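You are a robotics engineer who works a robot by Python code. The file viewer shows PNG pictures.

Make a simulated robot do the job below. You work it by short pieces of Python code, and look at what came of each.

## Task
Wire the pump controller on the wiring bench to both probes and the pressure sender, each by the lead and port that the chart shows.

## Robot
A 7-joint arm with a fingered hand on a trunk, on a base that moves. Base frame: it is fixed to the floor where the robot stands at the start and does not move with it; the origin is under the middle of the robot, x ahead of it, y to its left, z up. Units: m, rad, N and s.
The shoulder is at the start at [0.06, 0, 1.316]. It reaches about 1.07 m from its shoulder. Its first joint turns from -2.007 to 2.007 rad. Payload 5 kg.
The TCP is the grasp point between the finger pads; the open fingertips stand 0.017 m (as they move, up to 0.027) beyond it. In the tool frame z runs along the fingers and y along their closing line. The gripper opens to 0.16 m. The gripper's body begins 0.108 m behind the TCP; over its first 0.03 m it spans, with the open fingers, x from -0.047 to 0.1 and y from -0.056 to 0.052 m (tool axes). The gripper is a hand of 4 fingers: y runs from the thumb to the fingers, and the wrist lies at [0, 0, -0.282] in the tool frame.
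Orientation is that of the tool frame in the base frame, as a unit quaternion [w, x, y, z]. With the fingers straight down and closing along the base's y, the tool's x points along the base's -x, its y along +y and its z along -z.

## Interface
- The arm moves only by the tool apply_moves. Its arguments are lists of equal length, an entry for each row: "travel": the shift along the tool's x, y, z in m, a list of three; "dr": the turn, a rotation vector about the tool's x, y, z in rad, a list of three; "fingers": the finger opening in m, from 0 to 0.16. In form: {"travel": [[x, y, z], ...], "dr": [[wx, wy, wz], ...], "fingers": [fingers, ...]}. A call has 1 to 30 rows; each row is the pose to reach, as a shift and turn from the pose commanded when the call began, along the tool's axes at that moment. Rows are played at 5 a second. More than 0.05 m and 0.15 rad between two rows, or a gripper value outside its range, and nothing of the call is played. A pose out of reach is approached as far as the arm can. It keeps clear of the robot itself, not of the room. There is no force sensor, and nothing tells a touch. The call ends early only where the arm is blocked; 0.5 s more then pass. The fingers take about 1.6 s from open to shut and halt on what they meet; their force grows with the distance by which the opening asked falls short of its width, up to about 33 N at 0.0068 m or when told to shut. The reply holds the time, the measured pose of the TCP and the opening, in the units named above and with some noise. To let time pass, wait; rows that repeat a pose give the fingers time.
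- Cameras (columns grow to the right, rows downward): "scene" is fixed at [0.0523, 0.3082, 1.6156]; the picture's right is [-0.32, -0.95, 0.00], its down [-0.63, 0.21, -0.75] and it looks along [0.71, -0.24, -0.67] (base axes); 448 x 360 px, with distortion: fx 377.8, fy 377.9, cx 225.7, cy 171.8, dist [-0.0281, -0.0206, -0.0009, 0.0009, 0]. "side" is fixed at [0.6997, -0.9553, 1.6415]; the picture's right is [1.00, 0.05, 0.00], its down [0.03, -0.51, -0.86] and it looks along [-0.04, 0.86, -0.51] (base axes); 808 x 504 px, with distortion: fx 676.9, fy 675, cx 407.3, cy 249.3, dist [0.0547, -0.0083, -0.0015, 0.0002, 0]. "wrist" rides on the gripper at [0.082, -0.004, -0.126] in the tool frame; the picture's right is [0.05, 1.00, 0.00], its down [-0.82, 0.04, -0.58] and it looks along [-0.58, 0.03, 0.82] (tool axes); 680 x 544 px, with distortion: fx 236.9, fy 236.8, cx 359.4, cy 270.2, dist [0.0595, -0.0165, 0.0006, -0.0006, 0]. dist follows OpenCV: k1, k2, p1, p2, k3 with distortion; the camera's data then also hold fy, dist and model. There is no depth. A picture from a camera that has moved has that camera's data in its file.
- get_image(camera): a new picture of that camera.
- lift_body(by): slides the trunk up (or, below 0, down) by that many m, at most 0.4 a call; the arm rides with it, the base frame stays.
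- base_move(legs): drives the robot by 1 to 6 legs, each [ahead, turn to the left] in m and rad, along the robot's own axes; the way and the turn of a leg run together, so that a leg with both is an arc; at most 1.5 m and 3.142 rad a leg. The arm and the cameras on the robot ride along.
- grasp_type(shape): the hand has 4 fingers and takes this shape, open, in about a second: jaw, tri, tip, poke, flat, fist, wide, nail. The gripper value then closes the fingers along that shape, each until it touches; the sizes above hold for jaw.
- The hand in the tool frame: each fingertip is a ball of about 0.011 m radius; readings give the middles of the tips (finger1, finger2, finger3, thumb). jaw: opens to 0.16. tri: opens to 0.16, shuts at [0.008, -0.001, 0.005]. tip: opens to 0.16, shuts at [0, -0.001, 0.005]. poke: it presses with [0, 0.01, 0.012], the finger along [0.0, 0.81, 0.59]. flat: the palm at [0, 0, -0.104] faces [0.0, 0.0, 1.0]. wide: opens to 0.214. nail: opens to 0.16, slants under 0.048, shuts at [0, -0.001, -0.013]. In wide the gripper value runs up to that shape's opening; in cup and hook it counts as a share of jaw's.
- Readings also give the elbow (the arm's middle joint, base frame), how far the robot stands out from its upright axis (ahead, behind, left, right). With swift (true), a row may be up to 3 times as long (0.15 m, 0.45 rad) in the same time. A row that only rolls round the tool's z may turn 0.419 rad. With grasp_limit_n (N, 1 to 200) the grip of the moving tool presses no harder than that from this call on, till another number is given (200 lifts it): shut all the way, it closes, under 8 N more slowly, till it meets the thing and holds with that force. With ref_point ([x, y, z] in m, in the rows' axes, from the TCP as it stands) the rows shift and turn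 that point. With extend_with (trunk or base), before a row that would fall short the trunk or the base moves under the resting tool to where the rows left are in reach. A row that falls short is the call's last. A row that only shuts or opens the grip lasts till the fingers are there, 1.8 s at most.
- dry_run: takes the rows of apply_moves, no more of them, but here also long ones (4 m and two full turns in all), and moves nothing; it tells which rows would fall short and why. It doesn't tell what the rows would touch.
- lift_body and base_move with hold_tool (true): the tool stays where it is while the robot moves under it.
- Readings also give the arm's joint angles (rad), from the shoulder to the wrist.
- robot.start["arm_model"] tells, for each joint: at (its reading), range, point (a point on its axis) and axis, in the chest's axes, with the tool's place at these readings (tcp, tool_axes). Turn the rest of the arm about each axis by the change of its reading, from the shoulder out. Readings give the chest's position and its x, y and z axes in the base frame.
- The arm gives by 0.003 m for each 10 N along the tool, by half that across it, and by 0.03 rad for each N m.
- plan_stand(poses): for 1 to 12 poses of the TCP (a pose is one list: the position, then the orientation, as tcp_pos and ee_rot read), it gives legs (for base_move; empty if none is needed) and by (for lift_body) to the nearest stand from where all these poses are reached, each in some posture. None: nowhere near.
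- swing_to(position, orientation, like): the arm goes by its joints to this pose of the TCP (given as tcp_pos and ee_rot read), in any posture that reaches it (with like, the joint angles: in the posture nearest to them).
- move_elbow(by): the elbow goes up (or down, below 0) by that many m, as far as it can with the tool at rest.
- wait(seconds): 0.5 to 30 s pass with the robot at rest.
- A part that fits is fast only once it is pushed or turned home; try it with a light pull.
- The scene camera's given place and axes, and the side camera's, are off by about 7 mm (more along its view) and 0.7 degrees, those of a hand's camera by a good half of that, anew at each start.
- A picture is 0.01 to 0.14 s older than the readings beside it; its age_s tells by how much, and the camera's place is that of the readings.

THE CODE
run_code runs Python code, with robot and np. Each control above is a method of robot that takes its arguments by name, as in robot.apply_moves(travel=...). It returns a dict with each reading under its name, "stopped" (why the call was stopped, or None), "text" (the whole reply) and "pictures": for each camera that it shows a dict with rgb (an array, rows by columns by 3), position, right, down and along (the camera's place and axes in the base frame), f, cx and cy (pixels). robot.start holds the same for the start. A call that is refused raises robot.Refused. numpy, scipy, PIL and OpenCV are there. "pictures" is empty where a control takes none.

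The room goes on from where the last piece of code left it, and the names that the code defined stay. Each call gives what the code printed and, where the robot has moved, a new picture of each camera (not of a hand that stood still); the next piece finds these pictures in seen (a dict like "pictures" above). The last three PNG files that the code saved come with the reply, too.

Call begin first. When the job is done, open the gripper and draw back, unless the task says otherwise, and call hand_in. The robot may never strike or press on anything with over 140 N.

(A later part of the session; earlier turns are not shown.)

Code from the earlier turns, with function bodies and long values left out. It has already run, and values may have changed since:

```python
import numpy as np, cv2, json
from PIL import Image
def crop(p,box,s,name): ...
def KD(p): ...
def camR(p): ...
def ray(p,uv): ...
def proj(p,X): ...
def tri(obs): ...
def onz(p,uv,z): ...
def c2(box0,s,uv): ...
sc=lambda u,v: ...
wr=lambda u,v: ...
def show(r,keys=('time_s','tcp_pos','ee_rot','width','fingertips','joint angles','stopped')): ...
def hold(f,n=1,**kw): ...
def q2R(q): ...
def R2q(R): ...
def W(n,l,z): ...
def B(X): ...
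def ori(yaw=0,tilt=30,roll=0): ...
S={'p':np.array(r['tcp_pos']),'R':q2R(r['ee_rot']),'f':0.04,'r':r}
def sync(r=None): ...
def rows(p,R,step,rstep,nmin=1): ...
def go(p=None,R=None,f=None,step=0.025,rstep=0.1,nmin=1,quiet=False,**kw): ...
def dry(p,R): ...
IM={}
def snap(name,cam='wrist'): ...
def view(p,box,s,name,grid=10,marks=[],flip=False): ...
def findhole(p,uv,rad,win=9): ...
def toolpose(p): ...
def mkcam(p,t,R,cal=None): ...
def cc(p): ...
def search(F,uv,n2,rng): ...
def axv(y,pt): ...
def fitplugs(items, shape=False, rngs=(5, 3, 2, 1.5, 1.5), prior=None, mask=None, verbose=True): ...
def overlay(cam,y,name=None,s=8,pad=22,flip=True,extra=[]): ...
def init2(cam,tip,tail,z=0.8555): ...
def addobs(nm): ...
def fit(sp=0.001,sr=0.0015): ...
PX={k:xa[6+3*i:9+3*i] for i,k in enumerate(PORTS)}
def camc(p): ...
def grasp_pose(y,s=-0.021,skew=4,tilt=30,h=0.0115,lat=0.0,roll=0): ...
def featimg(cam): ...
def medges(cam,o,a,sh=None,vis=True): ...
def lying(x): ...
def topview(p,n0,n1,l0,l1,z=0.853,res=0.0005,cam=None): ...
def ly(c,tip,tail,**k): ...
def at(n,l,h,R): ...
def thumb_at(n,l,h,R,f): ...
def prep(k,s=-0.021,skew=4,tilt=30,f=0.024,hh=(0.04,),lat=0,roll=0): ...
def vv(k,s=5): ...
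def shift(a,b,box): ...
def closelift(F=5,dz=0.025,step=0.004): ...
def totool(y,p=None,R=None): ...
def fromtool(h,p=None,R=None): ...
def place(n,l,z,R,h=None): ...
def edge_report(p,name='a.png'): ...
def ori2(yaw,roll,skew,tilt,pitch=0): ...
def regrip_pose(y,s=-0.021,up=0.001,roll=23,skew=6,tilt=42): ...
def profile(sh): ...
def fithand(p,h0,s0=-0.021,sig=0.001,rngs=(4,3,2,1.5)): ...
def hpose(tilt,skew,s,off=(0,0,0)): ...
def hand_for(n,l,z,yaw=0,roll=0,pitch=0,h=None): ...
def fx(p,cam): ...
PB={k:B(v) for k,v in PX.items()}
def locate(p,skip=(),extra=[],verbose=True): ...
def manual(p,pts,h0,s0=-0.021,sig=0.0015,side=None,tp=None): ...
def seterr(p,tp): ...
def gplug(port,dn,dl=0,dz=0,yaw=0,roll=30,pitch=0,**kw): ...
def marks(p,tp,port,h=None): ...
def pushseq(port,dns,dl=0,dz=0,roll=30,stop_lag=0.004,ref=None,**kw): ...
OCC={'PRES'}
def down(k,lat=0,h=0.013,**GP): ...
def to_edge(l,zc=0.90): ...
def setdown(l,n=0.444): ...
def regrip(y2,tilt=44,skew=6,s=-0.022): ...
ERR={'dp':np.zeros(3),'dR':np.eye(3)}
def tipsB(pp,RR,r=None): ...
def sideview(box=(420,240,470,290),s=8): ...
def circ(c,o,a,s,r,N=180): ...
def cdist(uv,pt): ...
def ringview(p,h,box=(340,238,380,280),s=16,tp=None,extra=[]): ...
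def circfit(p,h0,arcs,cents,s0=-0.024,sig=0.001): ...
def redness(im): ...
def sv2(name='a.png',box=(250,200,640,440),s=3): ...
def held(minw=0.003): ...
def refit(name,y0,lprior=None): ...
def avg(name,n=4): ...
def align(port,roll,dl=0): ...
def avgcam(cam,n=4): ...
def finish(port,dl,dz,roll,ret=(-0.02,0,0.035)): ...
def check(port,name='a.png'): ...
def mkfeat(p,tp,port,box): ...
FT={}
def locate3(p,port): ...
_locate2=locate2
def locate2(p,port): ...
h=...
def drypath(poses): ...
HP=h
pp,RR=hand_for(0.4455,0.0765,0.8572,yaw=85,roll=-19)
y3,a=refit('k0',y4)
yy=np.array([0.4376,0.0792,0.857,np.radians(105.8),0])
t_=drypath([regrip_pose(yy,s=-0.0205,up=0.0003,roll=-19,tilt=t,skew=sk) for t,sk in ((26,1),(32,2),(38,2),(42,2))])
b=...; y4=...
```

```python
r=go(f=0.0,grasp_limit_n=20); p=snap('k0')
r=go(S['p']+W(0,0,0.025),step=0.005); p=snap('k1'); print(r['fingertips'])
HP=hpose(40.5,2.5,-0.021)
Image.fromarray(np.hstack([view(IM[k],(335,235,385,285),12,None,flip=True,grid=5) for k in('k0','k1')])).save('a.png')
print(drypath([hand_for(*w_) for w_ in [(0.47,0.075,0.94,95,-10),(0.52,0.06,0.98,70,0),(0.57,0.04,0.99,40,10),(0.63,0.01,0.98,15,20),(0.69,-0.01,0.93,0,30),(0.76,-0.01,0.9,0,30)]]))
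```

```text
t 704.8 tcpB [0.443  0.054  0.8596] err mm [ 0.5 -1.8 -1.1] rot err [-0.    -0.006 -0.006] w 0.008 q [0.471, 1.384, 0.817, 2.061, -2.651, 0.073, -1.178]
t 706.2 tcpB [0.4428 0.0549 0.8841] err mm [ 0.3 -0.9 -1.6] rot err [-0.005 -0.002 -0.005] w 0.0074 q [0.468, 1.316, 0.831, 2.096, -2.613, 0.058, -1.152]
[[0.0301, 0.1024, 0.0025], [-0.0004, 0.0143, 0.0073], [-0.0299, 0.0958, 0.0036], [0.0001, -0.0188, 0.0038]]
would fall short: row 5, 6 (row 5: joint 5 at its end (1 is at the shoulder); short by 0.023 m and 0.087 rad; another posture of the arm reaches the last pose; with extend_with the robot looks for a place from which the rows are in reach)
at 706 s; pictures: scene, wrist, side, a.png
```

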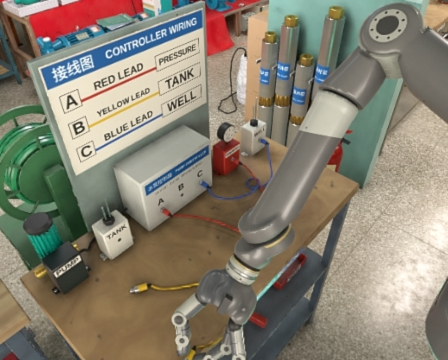

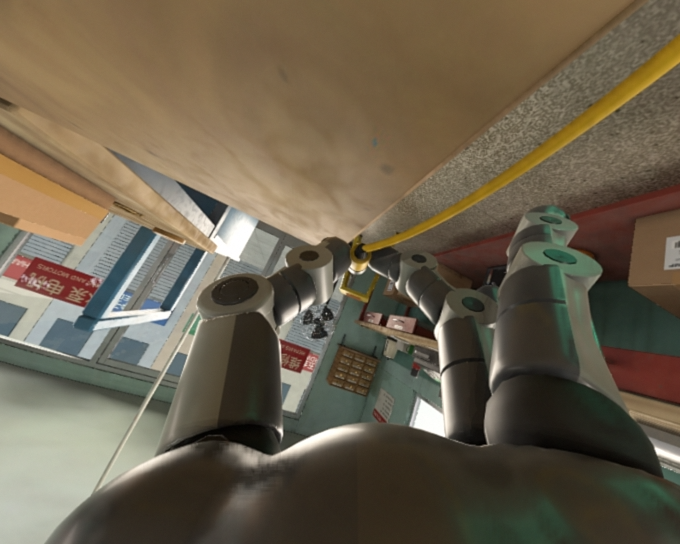

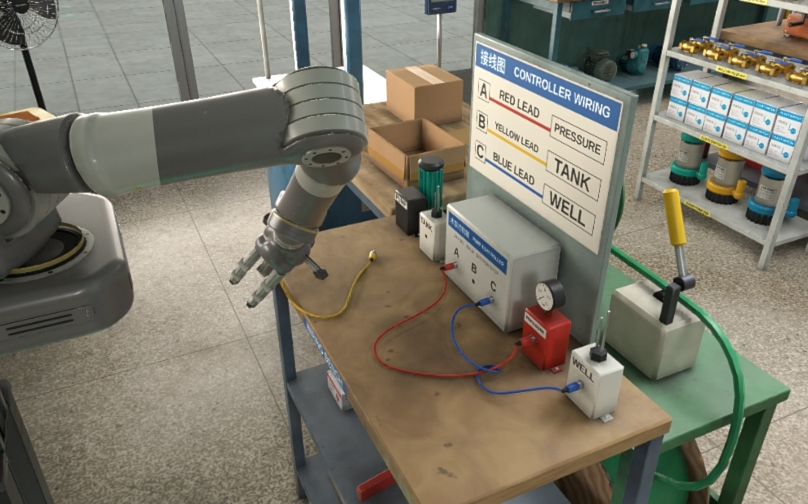

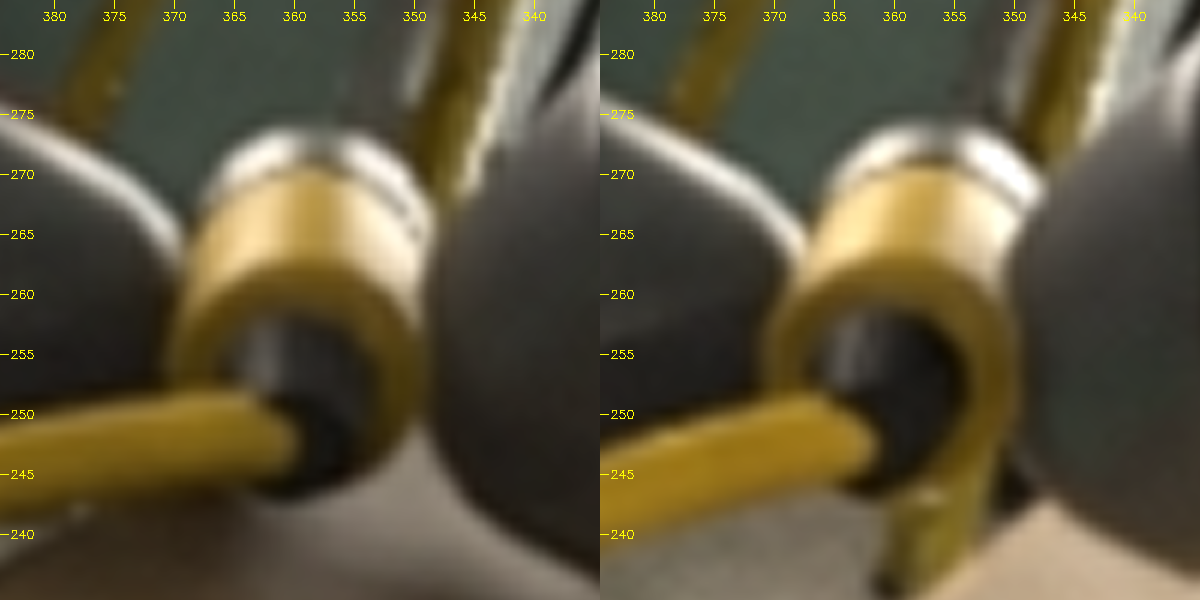

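```python
HP=hpose(40,4,-0.021)
tail=[(0.69,-0.01,0.93,0,30,0),(0.76,-0.01,0.9,0,30,0)]
cands={'a':[(0.47,0.075,0.95,100,0,-15),(0.52,0.06,1.0,80,20,-10),(0.58,0.03,1.0,50,30,0),(0.65,0,0.97,20,30,0)],
'b':[(0.46,0.075,0.95,105,0,-10),(0.50,0.07,1.0,100,25,-10),(0.56,0.05,1.0,70,35,0),(0.63,0.02,0.98,35,35,0)],
'c':[(0.46,0.075,0.95,105,-10,-30),(0.50,0.07,1.0,95,10,-30),(0.56,0.05,1.0,70,30,-15),(0.63,0.02,0.98,35,35,0)],
'd':[(0.47,0.075,0.95,100,10,0),(0.52,0.06,1.0,80,25,0),(0.58,0.03,1.0,50,30,0),(0.65,0,0.97,20,30,0)]}
for k,v in cands.items(): print(k,drypath([hand_for(*w_) for w_ in v+tail]))
```

```text
a every row is in reach

b every row is in reach

c every row is in reach

d every row is in reach
at 706 s; pictures: scene, wrist, side
```

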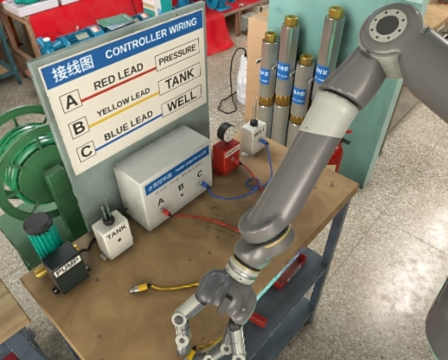

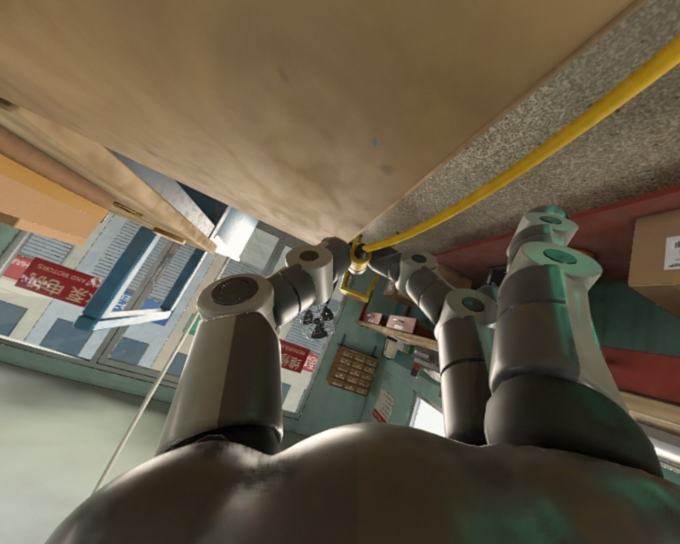

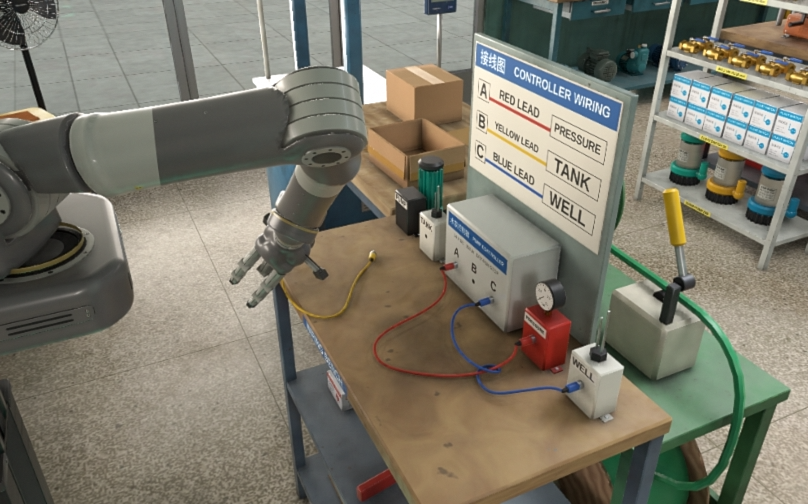

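```python
path=[(0.47,0.08,0.93,100,10,0),(0.53,0.08,0.93,80,25,0),(0.60,0.06,0.93,50,30,0),(0.66,0.02,0.93,20,30,0)]
print(drypath([hand_for(*w_) for w_ in path+tail]))
ims=[]
for w_ in path:
    r=go(*hand_for(*w_),step=0.008,rstep=0.05); held(0.005); 
    sc=robot.get_image(camera='scene')['pictures']['scene']; ims.append(np.hstack([sv2(None,(250,190,490,380),2),view(sc,(60,170,300,360),2,None,grid=0)]))
Image.fromarray(np.vstack([np.hstack(ims[:2]),np.hstack(ims[2:])])).save('a.png')
```

```text
every row is in reach

t 708.9 tcpB [0.4757 0.0539 0.9324] err mm [ 1.1 -2.3 -1.4] rot err [-0.005  0.002  0.001] w 0.0077 q [-0.009, 0.997, 0.382, 1.766, -2.297, -0.799, -0.288]
t 711.1 tcpB [0.5281 0.0552 0.9327] err mm [ 0.9 -0.7 -0.9] rot err [ 0.003  0.002 -0.002] w 0.0076 q [0.021, 1.079, 0.353, 1.63, -2.145, -0.916, 0.045]
t 713.8 tcpB [0.5861 0.0395 0.9328] err mm [ 0.4 -0.9 -0.7] rot err [ 0.     0.001 -0.   ] w 0.0076 q [0.192, 1.08, 0.48, 1.77, -1.843, -0.569, -0.096]
t 716.5 tcpB [0.6395 0.0072 0.9334] err mm [ 1.7 -2.9 -0.1] rot err [-0.002  0.001 -0.003] w 0.007 q [0.195, 1.045, 0.499, 1.929, -0.607, -0.476, -0.97]
at 717 s; pictures: scene, wrist, side, a.png
```

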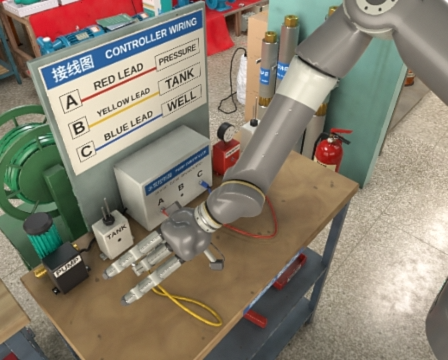

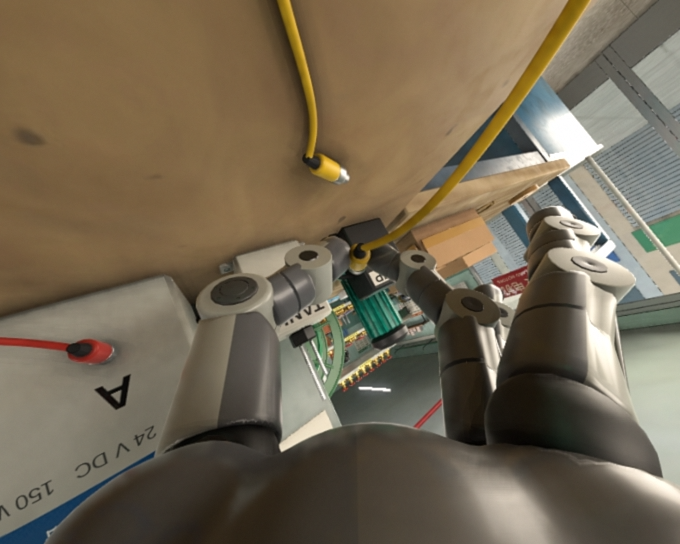

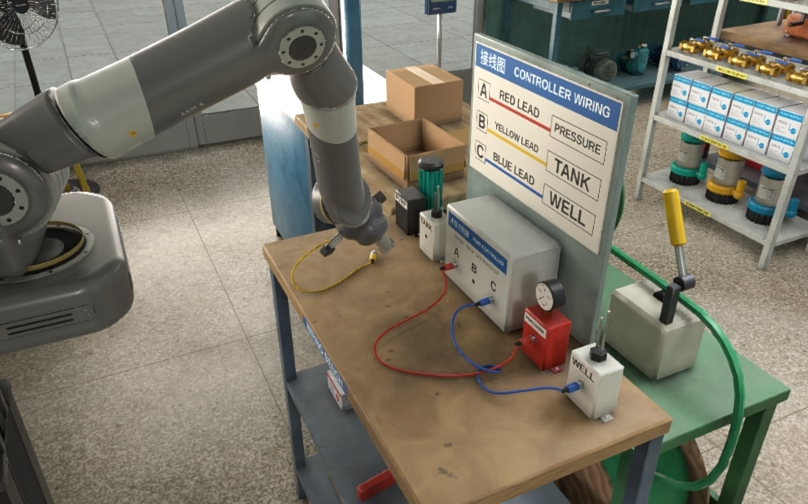

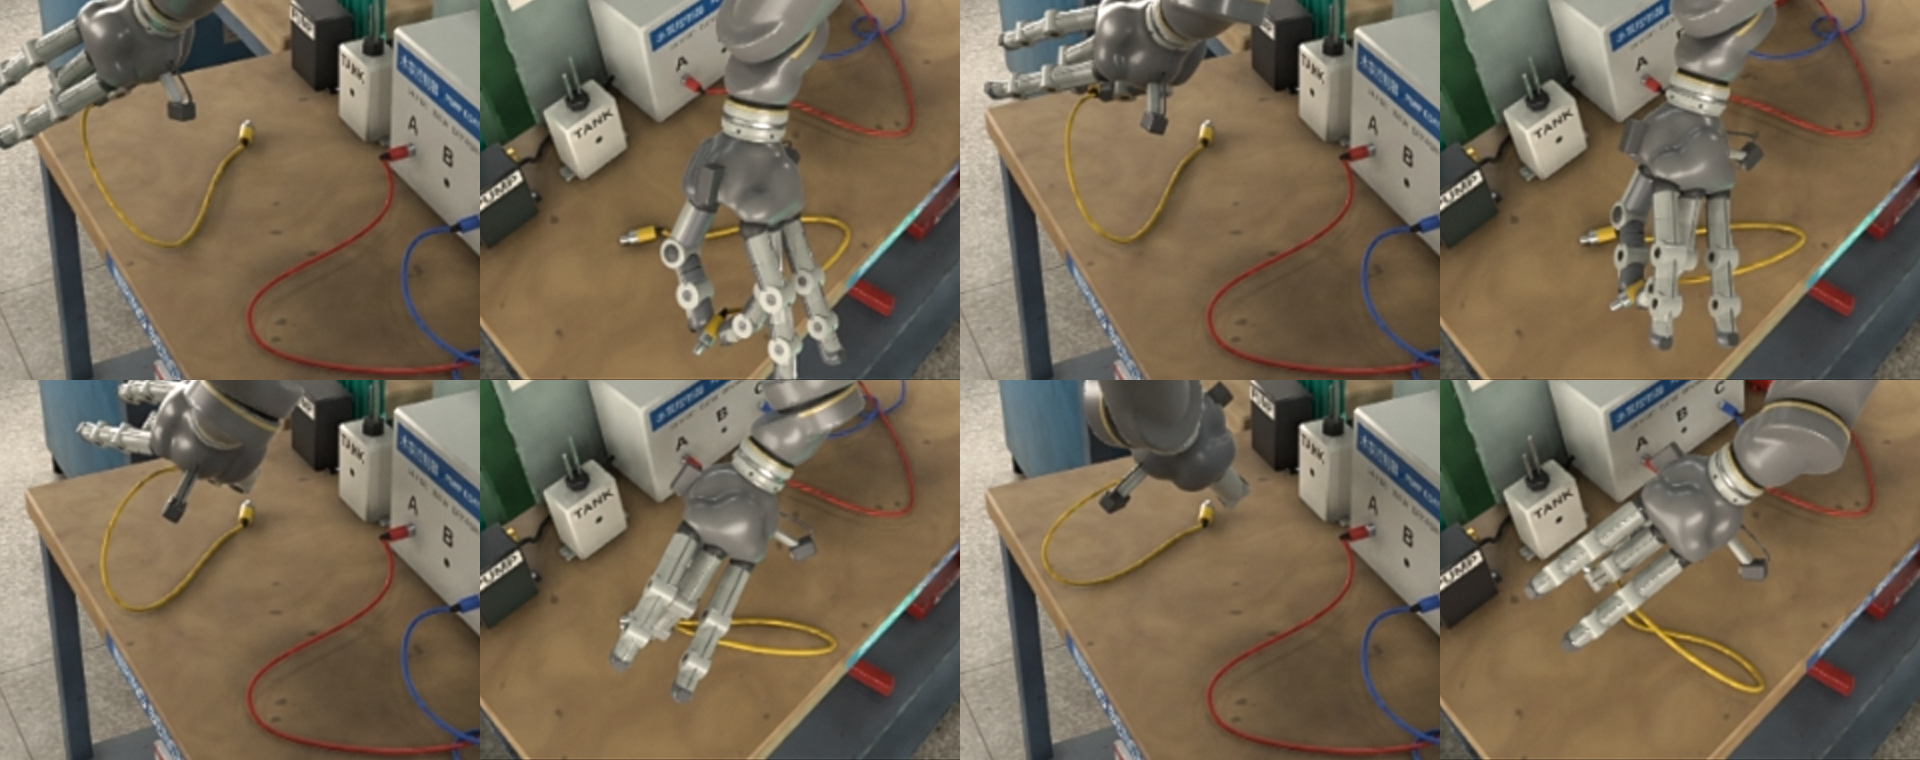

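```python
ERR['dp']=np.zeros(3);ERR['dR']=np.eye(3)
r=go(*hand_for(0.70,-0.01,0.92,0,28),step=0.008,rstep=0.05)
r=gplug('TANK',-0.028,0,-0.010,roll=28,step=0.008); print(tipsB(S['p'],S['R']))
p=snap('i2'); tp=locate(p,skip=OCC); seterr(p,tp)
r=gplug('TANK',-0.022,0,-0.004,roll=28,step=0.004)
p=avg('j1')
Image.fromarray(np.hstack([view(IM[k],(340,238,380,282),16,None,flip=True,grid=5) for k in('i2','j1')])).save('a.png')
```

```text
t 718.8 tcpB [ 0.6783 -0.0132  0.923 ] err mm [ 2.6 -1.7 -0.5] rot err [ 0.001 -0.004 -0.003] w 0.007 q [-0.061, 0.998, 0.304, 1.932, 0.026, -0.665, -1.023]
t 720.4 tcpB [ 0.7086 -0.0132  0.8922] err mm [ 1.5 -1.8 -0.9] rot err [ 0.    -0.003 -0.005] w 0.0069 q [-0.051, 1.101, 0.305, 1.798, -0.021, -0.616, -1.04]
[[ 0.6801  0.0815  0.9161]
 [ 0.7105  0.0026  0.8953]
 [ 0.7271  0.0663  0.9517]
 [ 0.7112 -0.0266  0.8817]]
locate [('TANK', array([361.1, 284.4])), ('B', array([ 74.9, 417.4]))] d mm [-0.3899 -2.3854 -0.8669] rot [ 0.0005  0.0005 -0.0019] res [-0.2  0.  -0.  -0. ]
t 721.6 tcpB [ 0.7151 -0.01    0.8985] err mm [ 1.5 -1.1 -1.5] rot err [ 0.    -0.003 -0.005] w 0.0069 q [-0.054, 1.089, 0.305, 1.784, -0.028, -0.588, -1.04]
at 722 s; pictures: scene, wrist, side, a.png
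```

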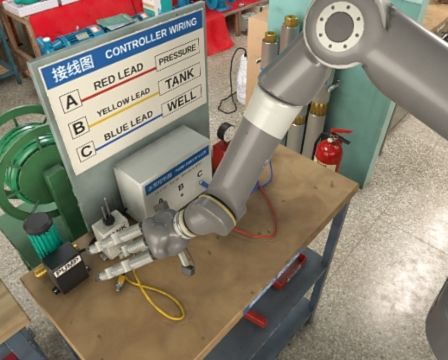

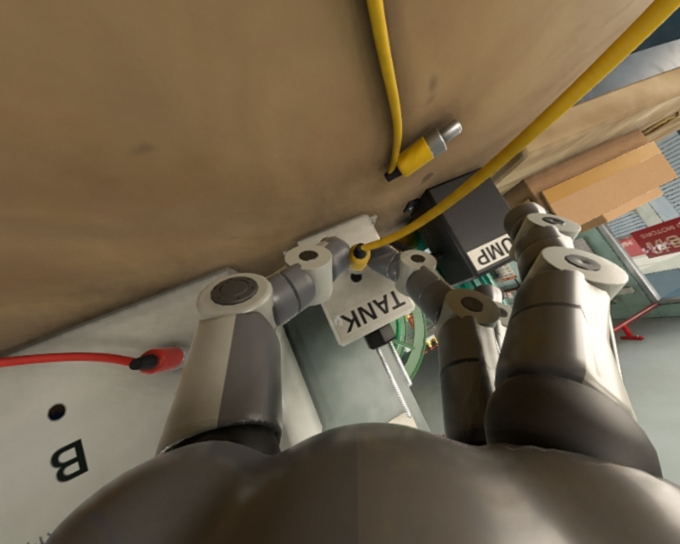

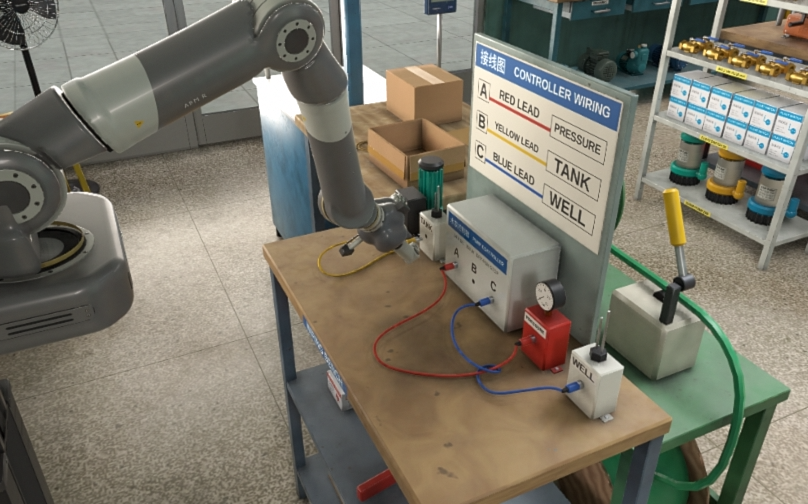

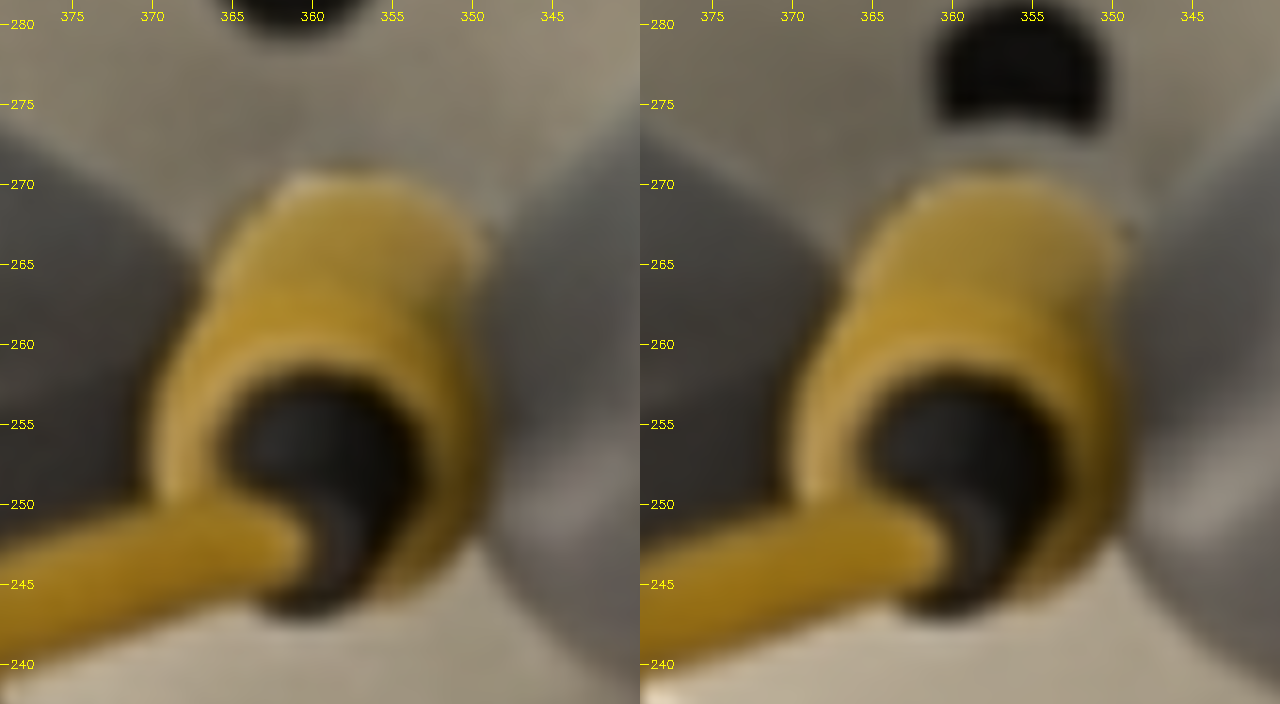

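```python
p=IM['j1']
arcs={'col':[(360.5,273.3),(358,273.8),(356,273.9),(353.5,273.6),(351,272.9)],'red':[(364.8,267.3),(362,269.9),(357.5,271.0),(353.5,270.2),(350.5,268.0)]}
h3=circfit(p,HP,arcs,{'rel':(359.45,252.1),'tail':(360.7,247.3)},s0=-0.0205)
Image.fromarray(ringview(p,h3,box=(340,238,380,282))).save('b.png')
print(tipsB(*hand_for(*(PB['TANK']+[0.004,0,0]),0,28,h=h3)))
HP=h3
r=gplug('TANK',-0.022,0,-0.012,roll=28,step=0.004)
r=gplug('TANK',-0.016,0,-0.012,roll=28,step=0.004,quiet=True)
p=snap('i3'); tp=locate(p,skip=OCC); seterr(p,tp); FT['TANK']=mkfeat(p,tp,'TANK',(340,298,412,345)); print(len(FT['TANK']['uv']))
r=gplug('TANK',-0.015,0,-0.005,roll=28,step=0.004,quiet=True)
p=snap('i4'); tp2=locate2(p,'TANK'); print(fromtool(HP,*tp2)[:3]-PB['TANK'],fromtool(HP,*_locate2(p,'TANK'))[:3]-PB['TANK'])
a1=ringview(p,HP,box=(338,238,380,292),s=12,tp=tp2,extra=list(circ(mkcam(p,*tp2),PX['TANK'],W(1,0,0),0,0.0043,24)))
r=gplug('TANK',-0.015,0,0.0,roll=28,step=0.004,quiet=True)
p=snap('i4'); tp2=locate2(p,'TANK'); print(fromtool(HP,*tp2)[:3]-PB['TANK'],fromtool(HP,*_locate2(p,'TANK'))[:3]-PB['TANK'])
a2=ringview(p,HP,box=(338,238,380,292),s=12,tp=tp2,extra=list(circ(mkcam(p,*tp2),PX['TANK'],W(1,0,0),0,0.0043,24)))
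Image.fromarray(np.hstack([a1,a2])).save('a.png')
```

```text
res [ 0.2 -0.4 -0.4 -0.1  0.9 -0.1  0.4  0.2  0.  -0.6 -0.   0.6  0.1 -0.4  0. ] 
plug [ 0.7373 -0.0074  0.8962  0.0262  0.02  ] [1.4995 1.1474] hand: tilt 39.7 skew 2.2 s -20.5 off [-0.2  0.7 -0.2]
[[ 0.7154  0.0827  0.9273]
 [ 0.7434  0.0031  0.906 ]
 [ 0.7627  0.0664  0.962 ]
 [ 0.7432 -0.0261  0.8923]]
t 722.6 tcpB [ 0.7138 -0.0097  0.8921] err mm [-0.3 -1.3 -0.6] rot err [-0.003 -0.006  0.002] w 0.0069 q [-0.073, 1.1, 0.293, 1.77, -0.002, -0.576, -1.042]
locate [('TANK', array([360.3, 284.2])), ('B', array([ 54.1, 425.6]))] d mm [-0.0787 -1.4214 -0.8946] rot [-0.003   0.0004 -0.0004] res [-0.2 -0.2  0.   0.1]
30
[-0.0116  0.0001 -0.0047] [-0.0142  0.0001 -0.0051]
[-0.0132 -0.0004 -0.0004] [-0.0149  0.0001 -0.0004]
at 726 s; pictures: scene, wrist, side, b.png, a.png
```

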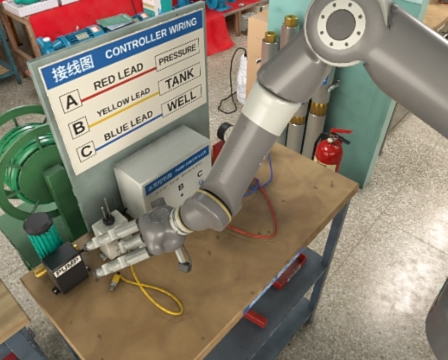

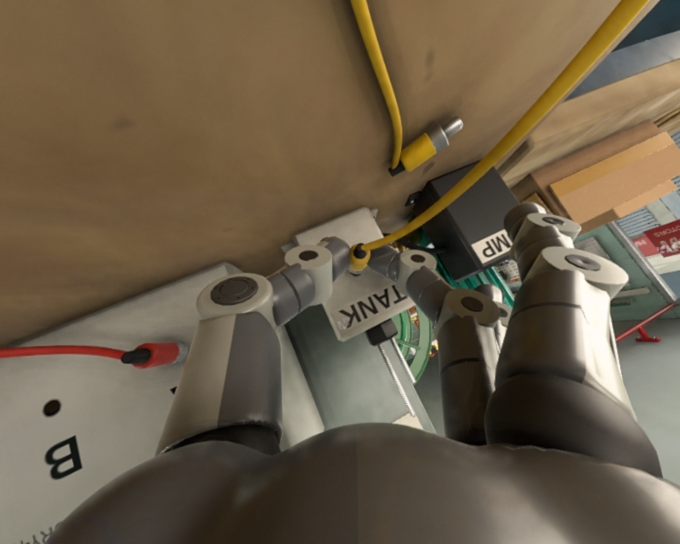

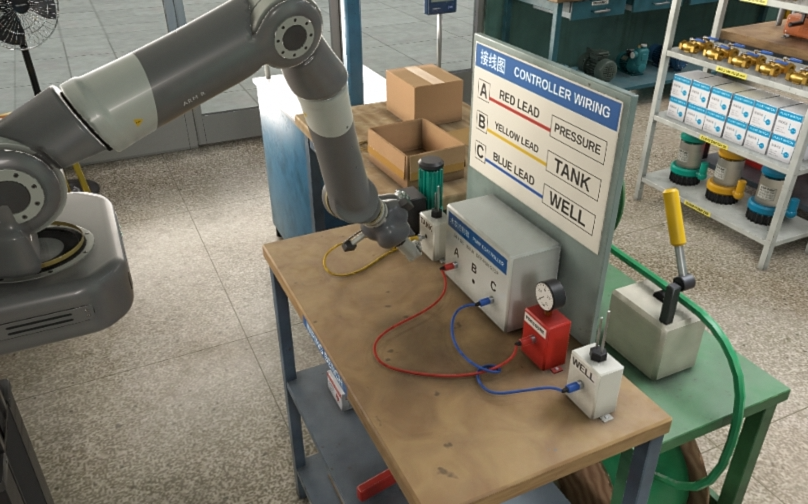

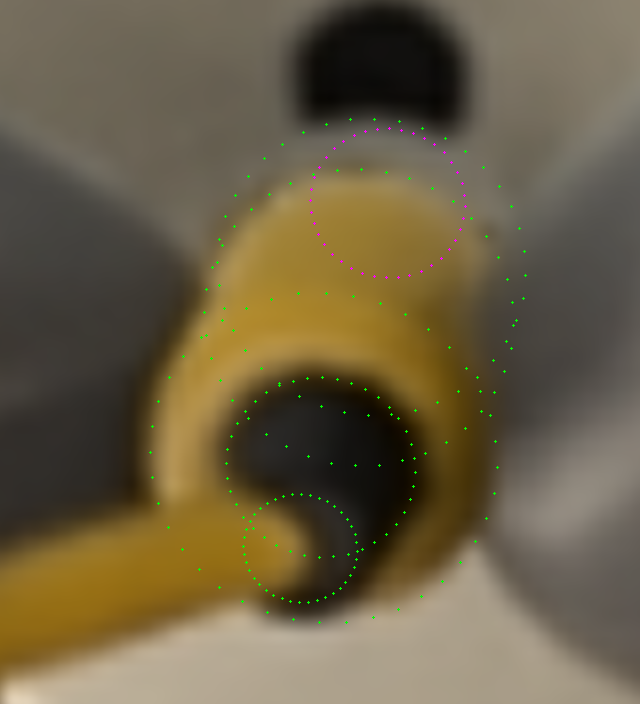

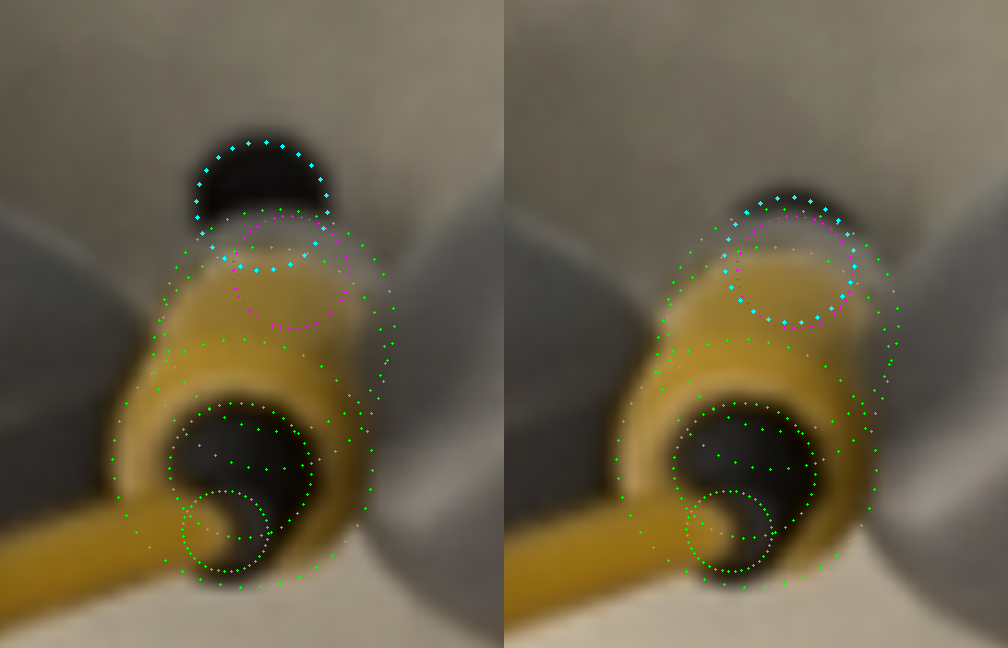

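```python
FT.pop('TANK')
ims=pushseq('TANK',[-0.014,-0.0115,-0.009,-0.0065,-0.004,-0.0015],dl=0.0001,dz=0.0006,roll=28,ref=IM['i4'],stop_lag=0.003)
sv=sideview((410,222,440,252),12)
Image.fromarray(np.hstack([cv2.resize(i,(220,242)) for i in ims]+[cv2.resize(sv,(242,242))])).save('a.png')
```

```text
cmd -14.0 shoulder mm [-13.2   0.2   0.2] ang [ 0. -0.] meas err [ 1.5 -2.2 -1.4] w 0.0069 inhand px [ 0. -0.]
cmd -11.5 shoulder mm [-11.4   0.2   0.1] ang [ 0. -0.] meas err [ 0.6 -1.4 -0.9] w 0.0069 inhand px [ 0.1 -0. ]
cmd -9.0 shoulder mm [-9.7  0.2  0. ] ang [-0. -0.] meas err [-0.8 -2.1 -1.3] w 0.0069 inhand px [ 0.2 -0.5]
cmd -6.5 shoulder mm [-7.2  0.2  0.1] ang [-0. -0.] meas err [-0.  -0.3 -1.2] w 0.0078 inhand px [ 0.4 -0. ]
cmd -4.0 shoulder mm [-5.2  0.2 -0.1] ang [-0. -0.] meas err [-0.6 -0.8 -1.2] w 0.0085 inhand px [0.5 0. ]
cmd -1.5 shoulder mm [-1.5  0.1  0.6] ang [-0. -0.] meas err [-3.3  0.  -0.8] w 0.0085 inhand px [0.5 0.2]
at 729 s; pictures: scene, wrist, side, a.png
```

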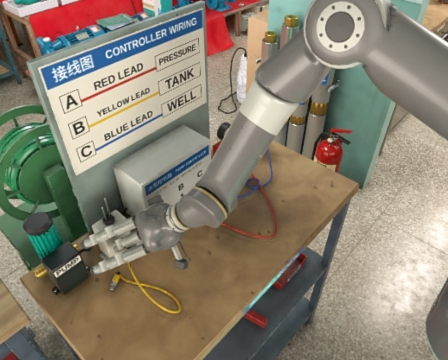

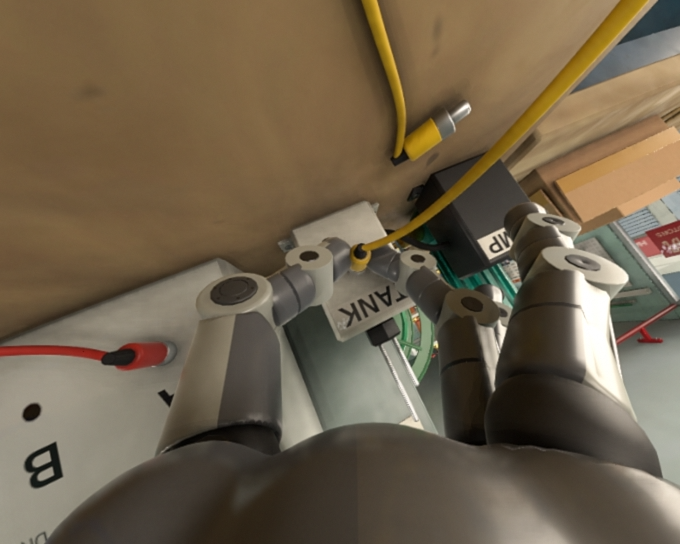

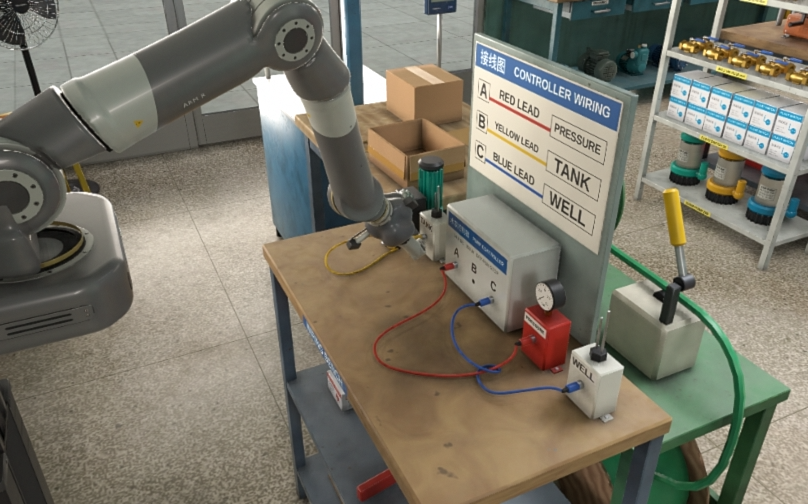

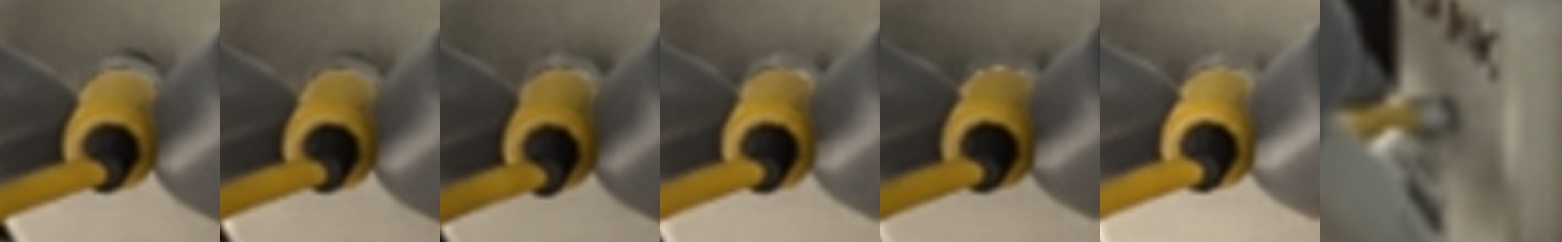

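```python
def pushseq2(port,dns,dl,dz,roll,track,stop_lag=0.0075):
    ims=[]; uv=np.array(track,float)
    for dn in dns:
        r=gplug(port,dn,dl,dz,roll=roll,quiet=True,step=0.002); p=snap('push')
        h=findhole(p,uv,8.5,12); 
        if h is not None: uv=h[0]
        e=B(np.array(r['tcp_pos'])-S['p'])
        print('cmd',round(dn*1e3,1),'meas err',(e*1e3).round(1),'track',uv.round(1),'w',r['width'],'inhand',shift(IM['i4'],p,(350,240,373,262)).round(1))
        ims.append(view(p,(335,232,385,287),4,None,flip=True,grid=0))
        if -e[0]>stop_lag: break
    return ims
ims=pushseq2('TANK',[-0.0015,0.001,0.003,0.005,0.007,0.009,0.011],0.0001,0.0006,28,(32,411))
sv=sideview((410,222,440,252),12)
Image.fromarray(np.hstack(ims+[cv2.resize(sv,(220,220))])).save('a.png')
```

```text
cmd -1.5 meas err [-3.3  0.  -0.8] track [ 31.3 412.1] w 0.0085 inhand [0.6 0.1]
cmd 1.0 meas err [-4.8 -1.9 -3.1] track [ 28.8 413.5] w 0.0086 inhand [ 0.8 -0.1]
cmd 3.0 meas err [-6.1 -0.  -1.5] track [ 26.6 414.4] w 0.0085 inhand [ 0.9 -0.3]
cmd 5.0 meas err [-4.3 -1.2 -1.3] track [ 19.1 415.4] w 0.0084 inhand [ 0.8 -0.1]
cmd 7.0 meas err [-6.1 -1.2 -1.6] track [ 19.1 415.4] w 0.0085 inhand [ 0.8 -0.1]
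cmd 9.0 meas err [-7.8 -1.2 -1.7] track [ 19.1 415.4] w 0.0085 inhand [ 0.7 -0.2]
at 733 s; pictures: scene, wrist, side, a.png
```

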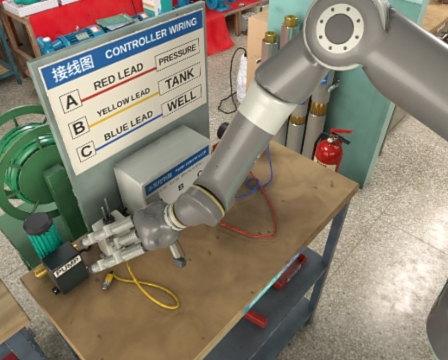

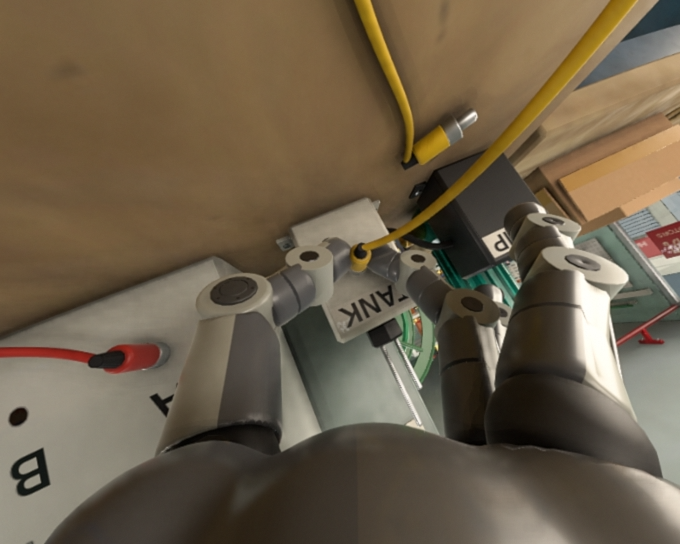

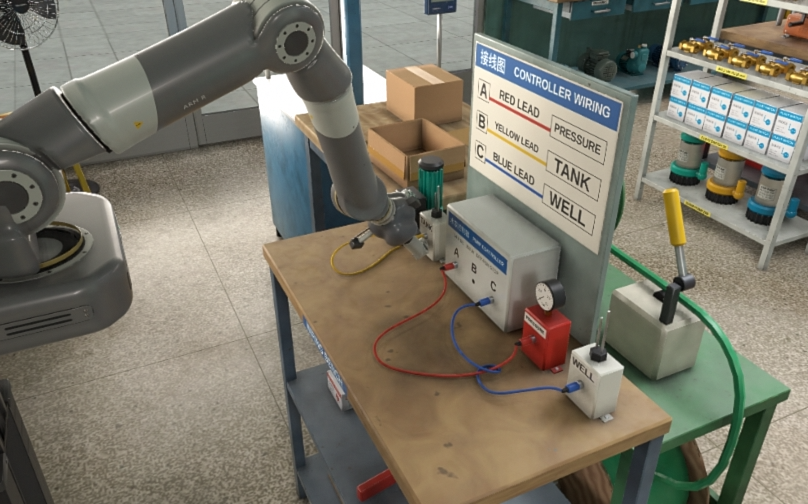

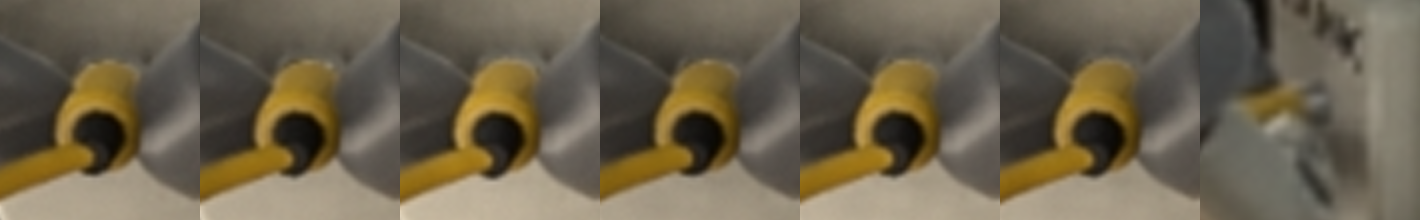

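```python
r=gplug('TANK',0.004,0.0001,0.0002,roll=28,step=0.002); r=gplug('TANK',0.0005,0.0001,0.0002,roll=28,step=0.002)
r=go(f=0.026,nmin=4,quiet=True); r=go(S['p']+W(-0.025,0,0.035),step=0.008); OCC.add('TANK')
a=check('TANK',None)
ERR['dp']=np.zeros(3);ERR['dR']=np.eye(3)
r=go(S['p']+W(-0.05,0,0.05),step=0.02)
r=go(W(0.66,0.02,1.0),ori(10,0),f=0.021,step=0.02,rstep=0.08)
p=snap('sv'); b=topview(p,0.44,0.80,-0.25,0.2,res=0.0005)
Image.fromarray(np.hstack([cv2.resize(a,(720,720)),b[:720]])).save('a.png')
```

```text
t 733.6 tcpB [ 0.7366 -0.0106  0.9036] err mm [-3.2 -1.3 -1.3] rot err [-0.     0.005  0.004] w 0.0085 q [-0.056, 1.098, 0.305, 1.705, -0.065, -0.483, -1.033]
t 734.2 tcpB [ 0.7362 -0.0107  0.9037] err mm [-0.1 -1.4 -1.2] rot err [-0.     0.     0.006] w 0.0085 q [-0.056, 1.096, 0.304, 1.712, -0.059, -0.494, -1.031]
t 737.7 tcpB [ 0.7124 -0.011   0.9388] err mm [ 1.  -1.8 -1.1] rot err [-0.     0.     0.006] w 0.0265 q [-0.066, 0.986, 0.302, 1.833, -0.016, -0.517, -1.021]
locate [('B', array([ 55.4, 352.5]))] d mm [-0.304  -0.1534 -0.4368] rot [ 0.0009  0.0004 -0.0008] res [-0. -0.]
median res px 0.352 n 110
[-8.1251  1.2765 -0.0867] [  4.4199 -11.1785]
t 738.9 tcpB [ 0.6619 -0.0101  0.9885] err mm [ 0.6 -0.8 -1.4] rot err [-0.     0.     0.006] w 0.0265 q [-0.072, 0.815, 0.318, 2.033, 0.061, -0.562, -1.016]
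t 741.7 tcpB [0.6608 0.0182 0.998 ] err mm [ 0.8 -1.8 -2. ] rot err [-0.003 -0.004 -0.002] w 0.0199 q [-0.393, 0.963, 0.108, 1.236, -0.414, 1.107, -1.534]
at 742 s; pictures: scene, wrist, side, a.png
```

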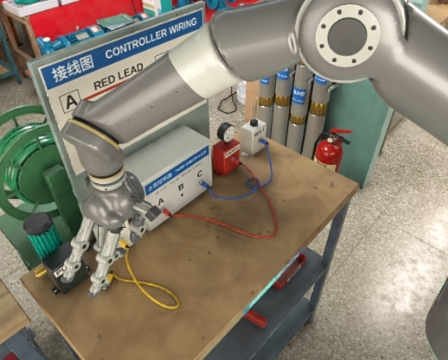

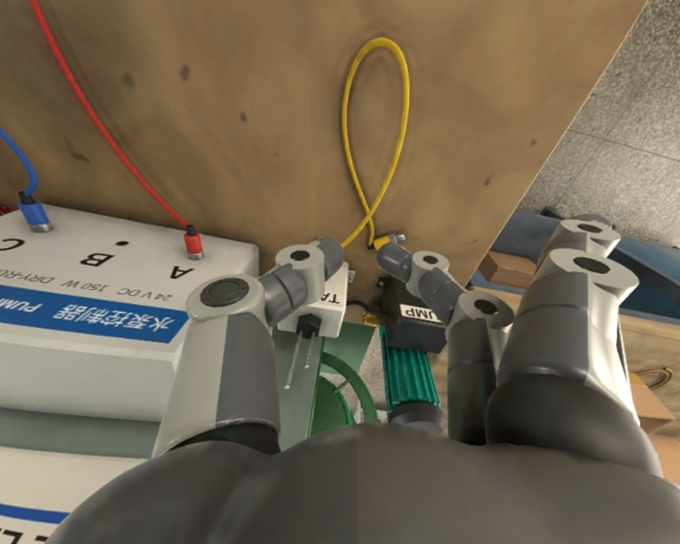

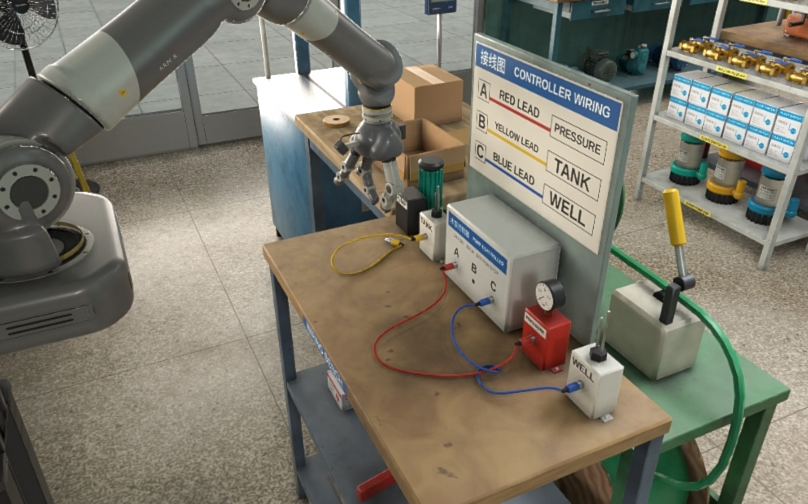

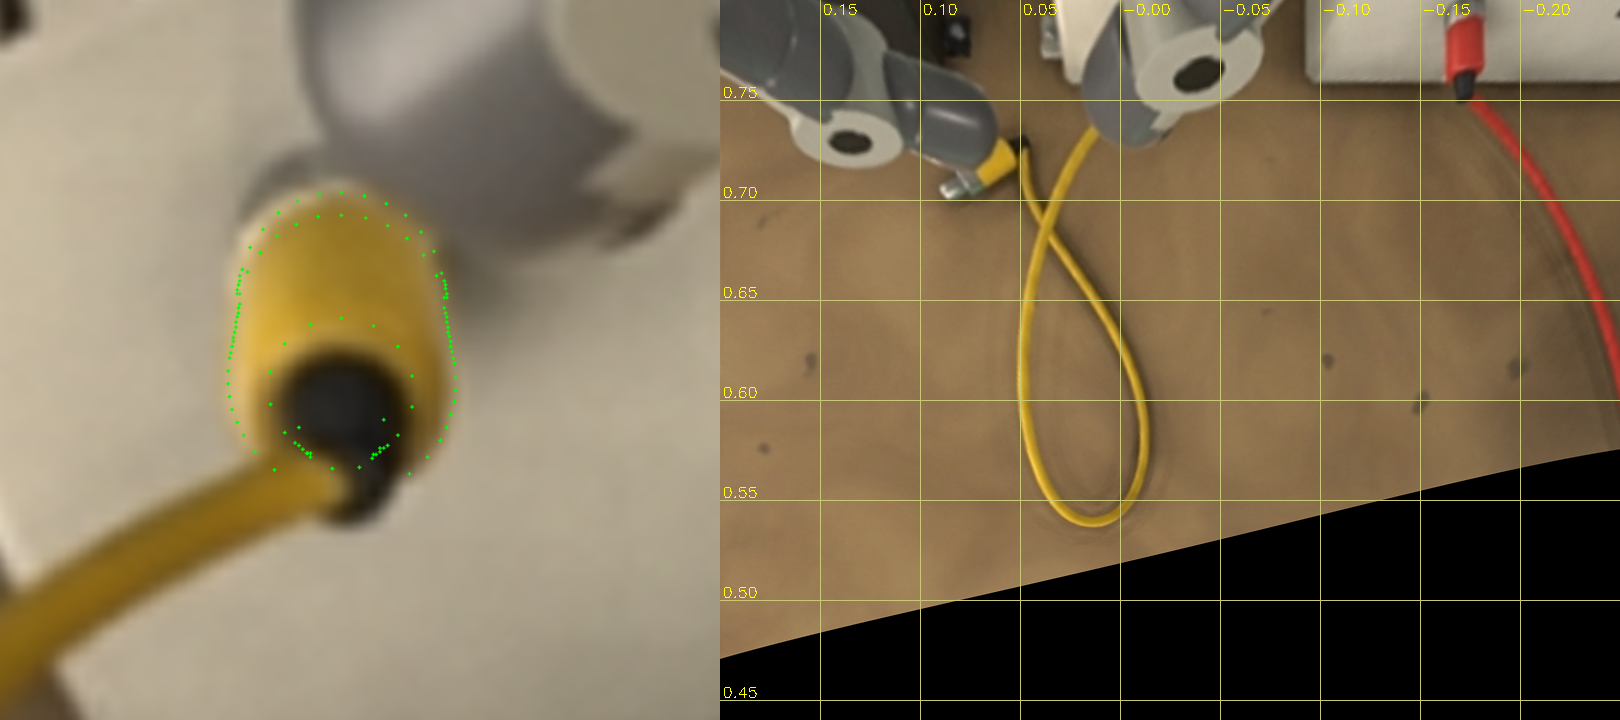

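```python
R0=ori(60,0,1.5)
print(drypath([(at(0.592,0.017,0.08,R0),R0),(at(0.592,0.017,0.0135,R0),R0),(at(0.53,-0.12,0.0135,R0),R0)]))
r=go(at(0.592,0.017,0.08,R0),R0,f=0.007,step=0.015,rstep=0.08)
r=go(at(0.592,0.017,0.04,R0),R0,step=0.01); p=snap('k0'); print(tipsB(S['p'],S['R']))
Image.fromarray(topview(p,0.50,0.70,-0.1,0.12,res=0.0003)).save('a.png')
```

```text
every row is in reach

t 744.4 tcpB [0.5919 0.0171 0.9335] err mm [ 0.2 -0.1 -1.5] rot err [-0.002  0.003  0.001] w 0.0076 q [-0.298, 0.965, 0.283, 1.48, -0.541, 0.883, -2.168]
t 745.5 tcpB [0.5935 0.0161 0.8936] err mm [ 1.8 -1.1 -1.4] rot err [-0.005  0.007 -0.002] w 0.0076 q [-0.305, 1.042, 0.271, 1.452, -0.546, 0.829, -2.14]
[[0.4685 0.054  0.913 ]
 [0.5803 0.0247 0.8898]
 [0.4987 0.1057 0.9131]
 [0.6043 0.0099 0.8903]]
at 745 s; pictures: scene, wrist, side, a.png
```

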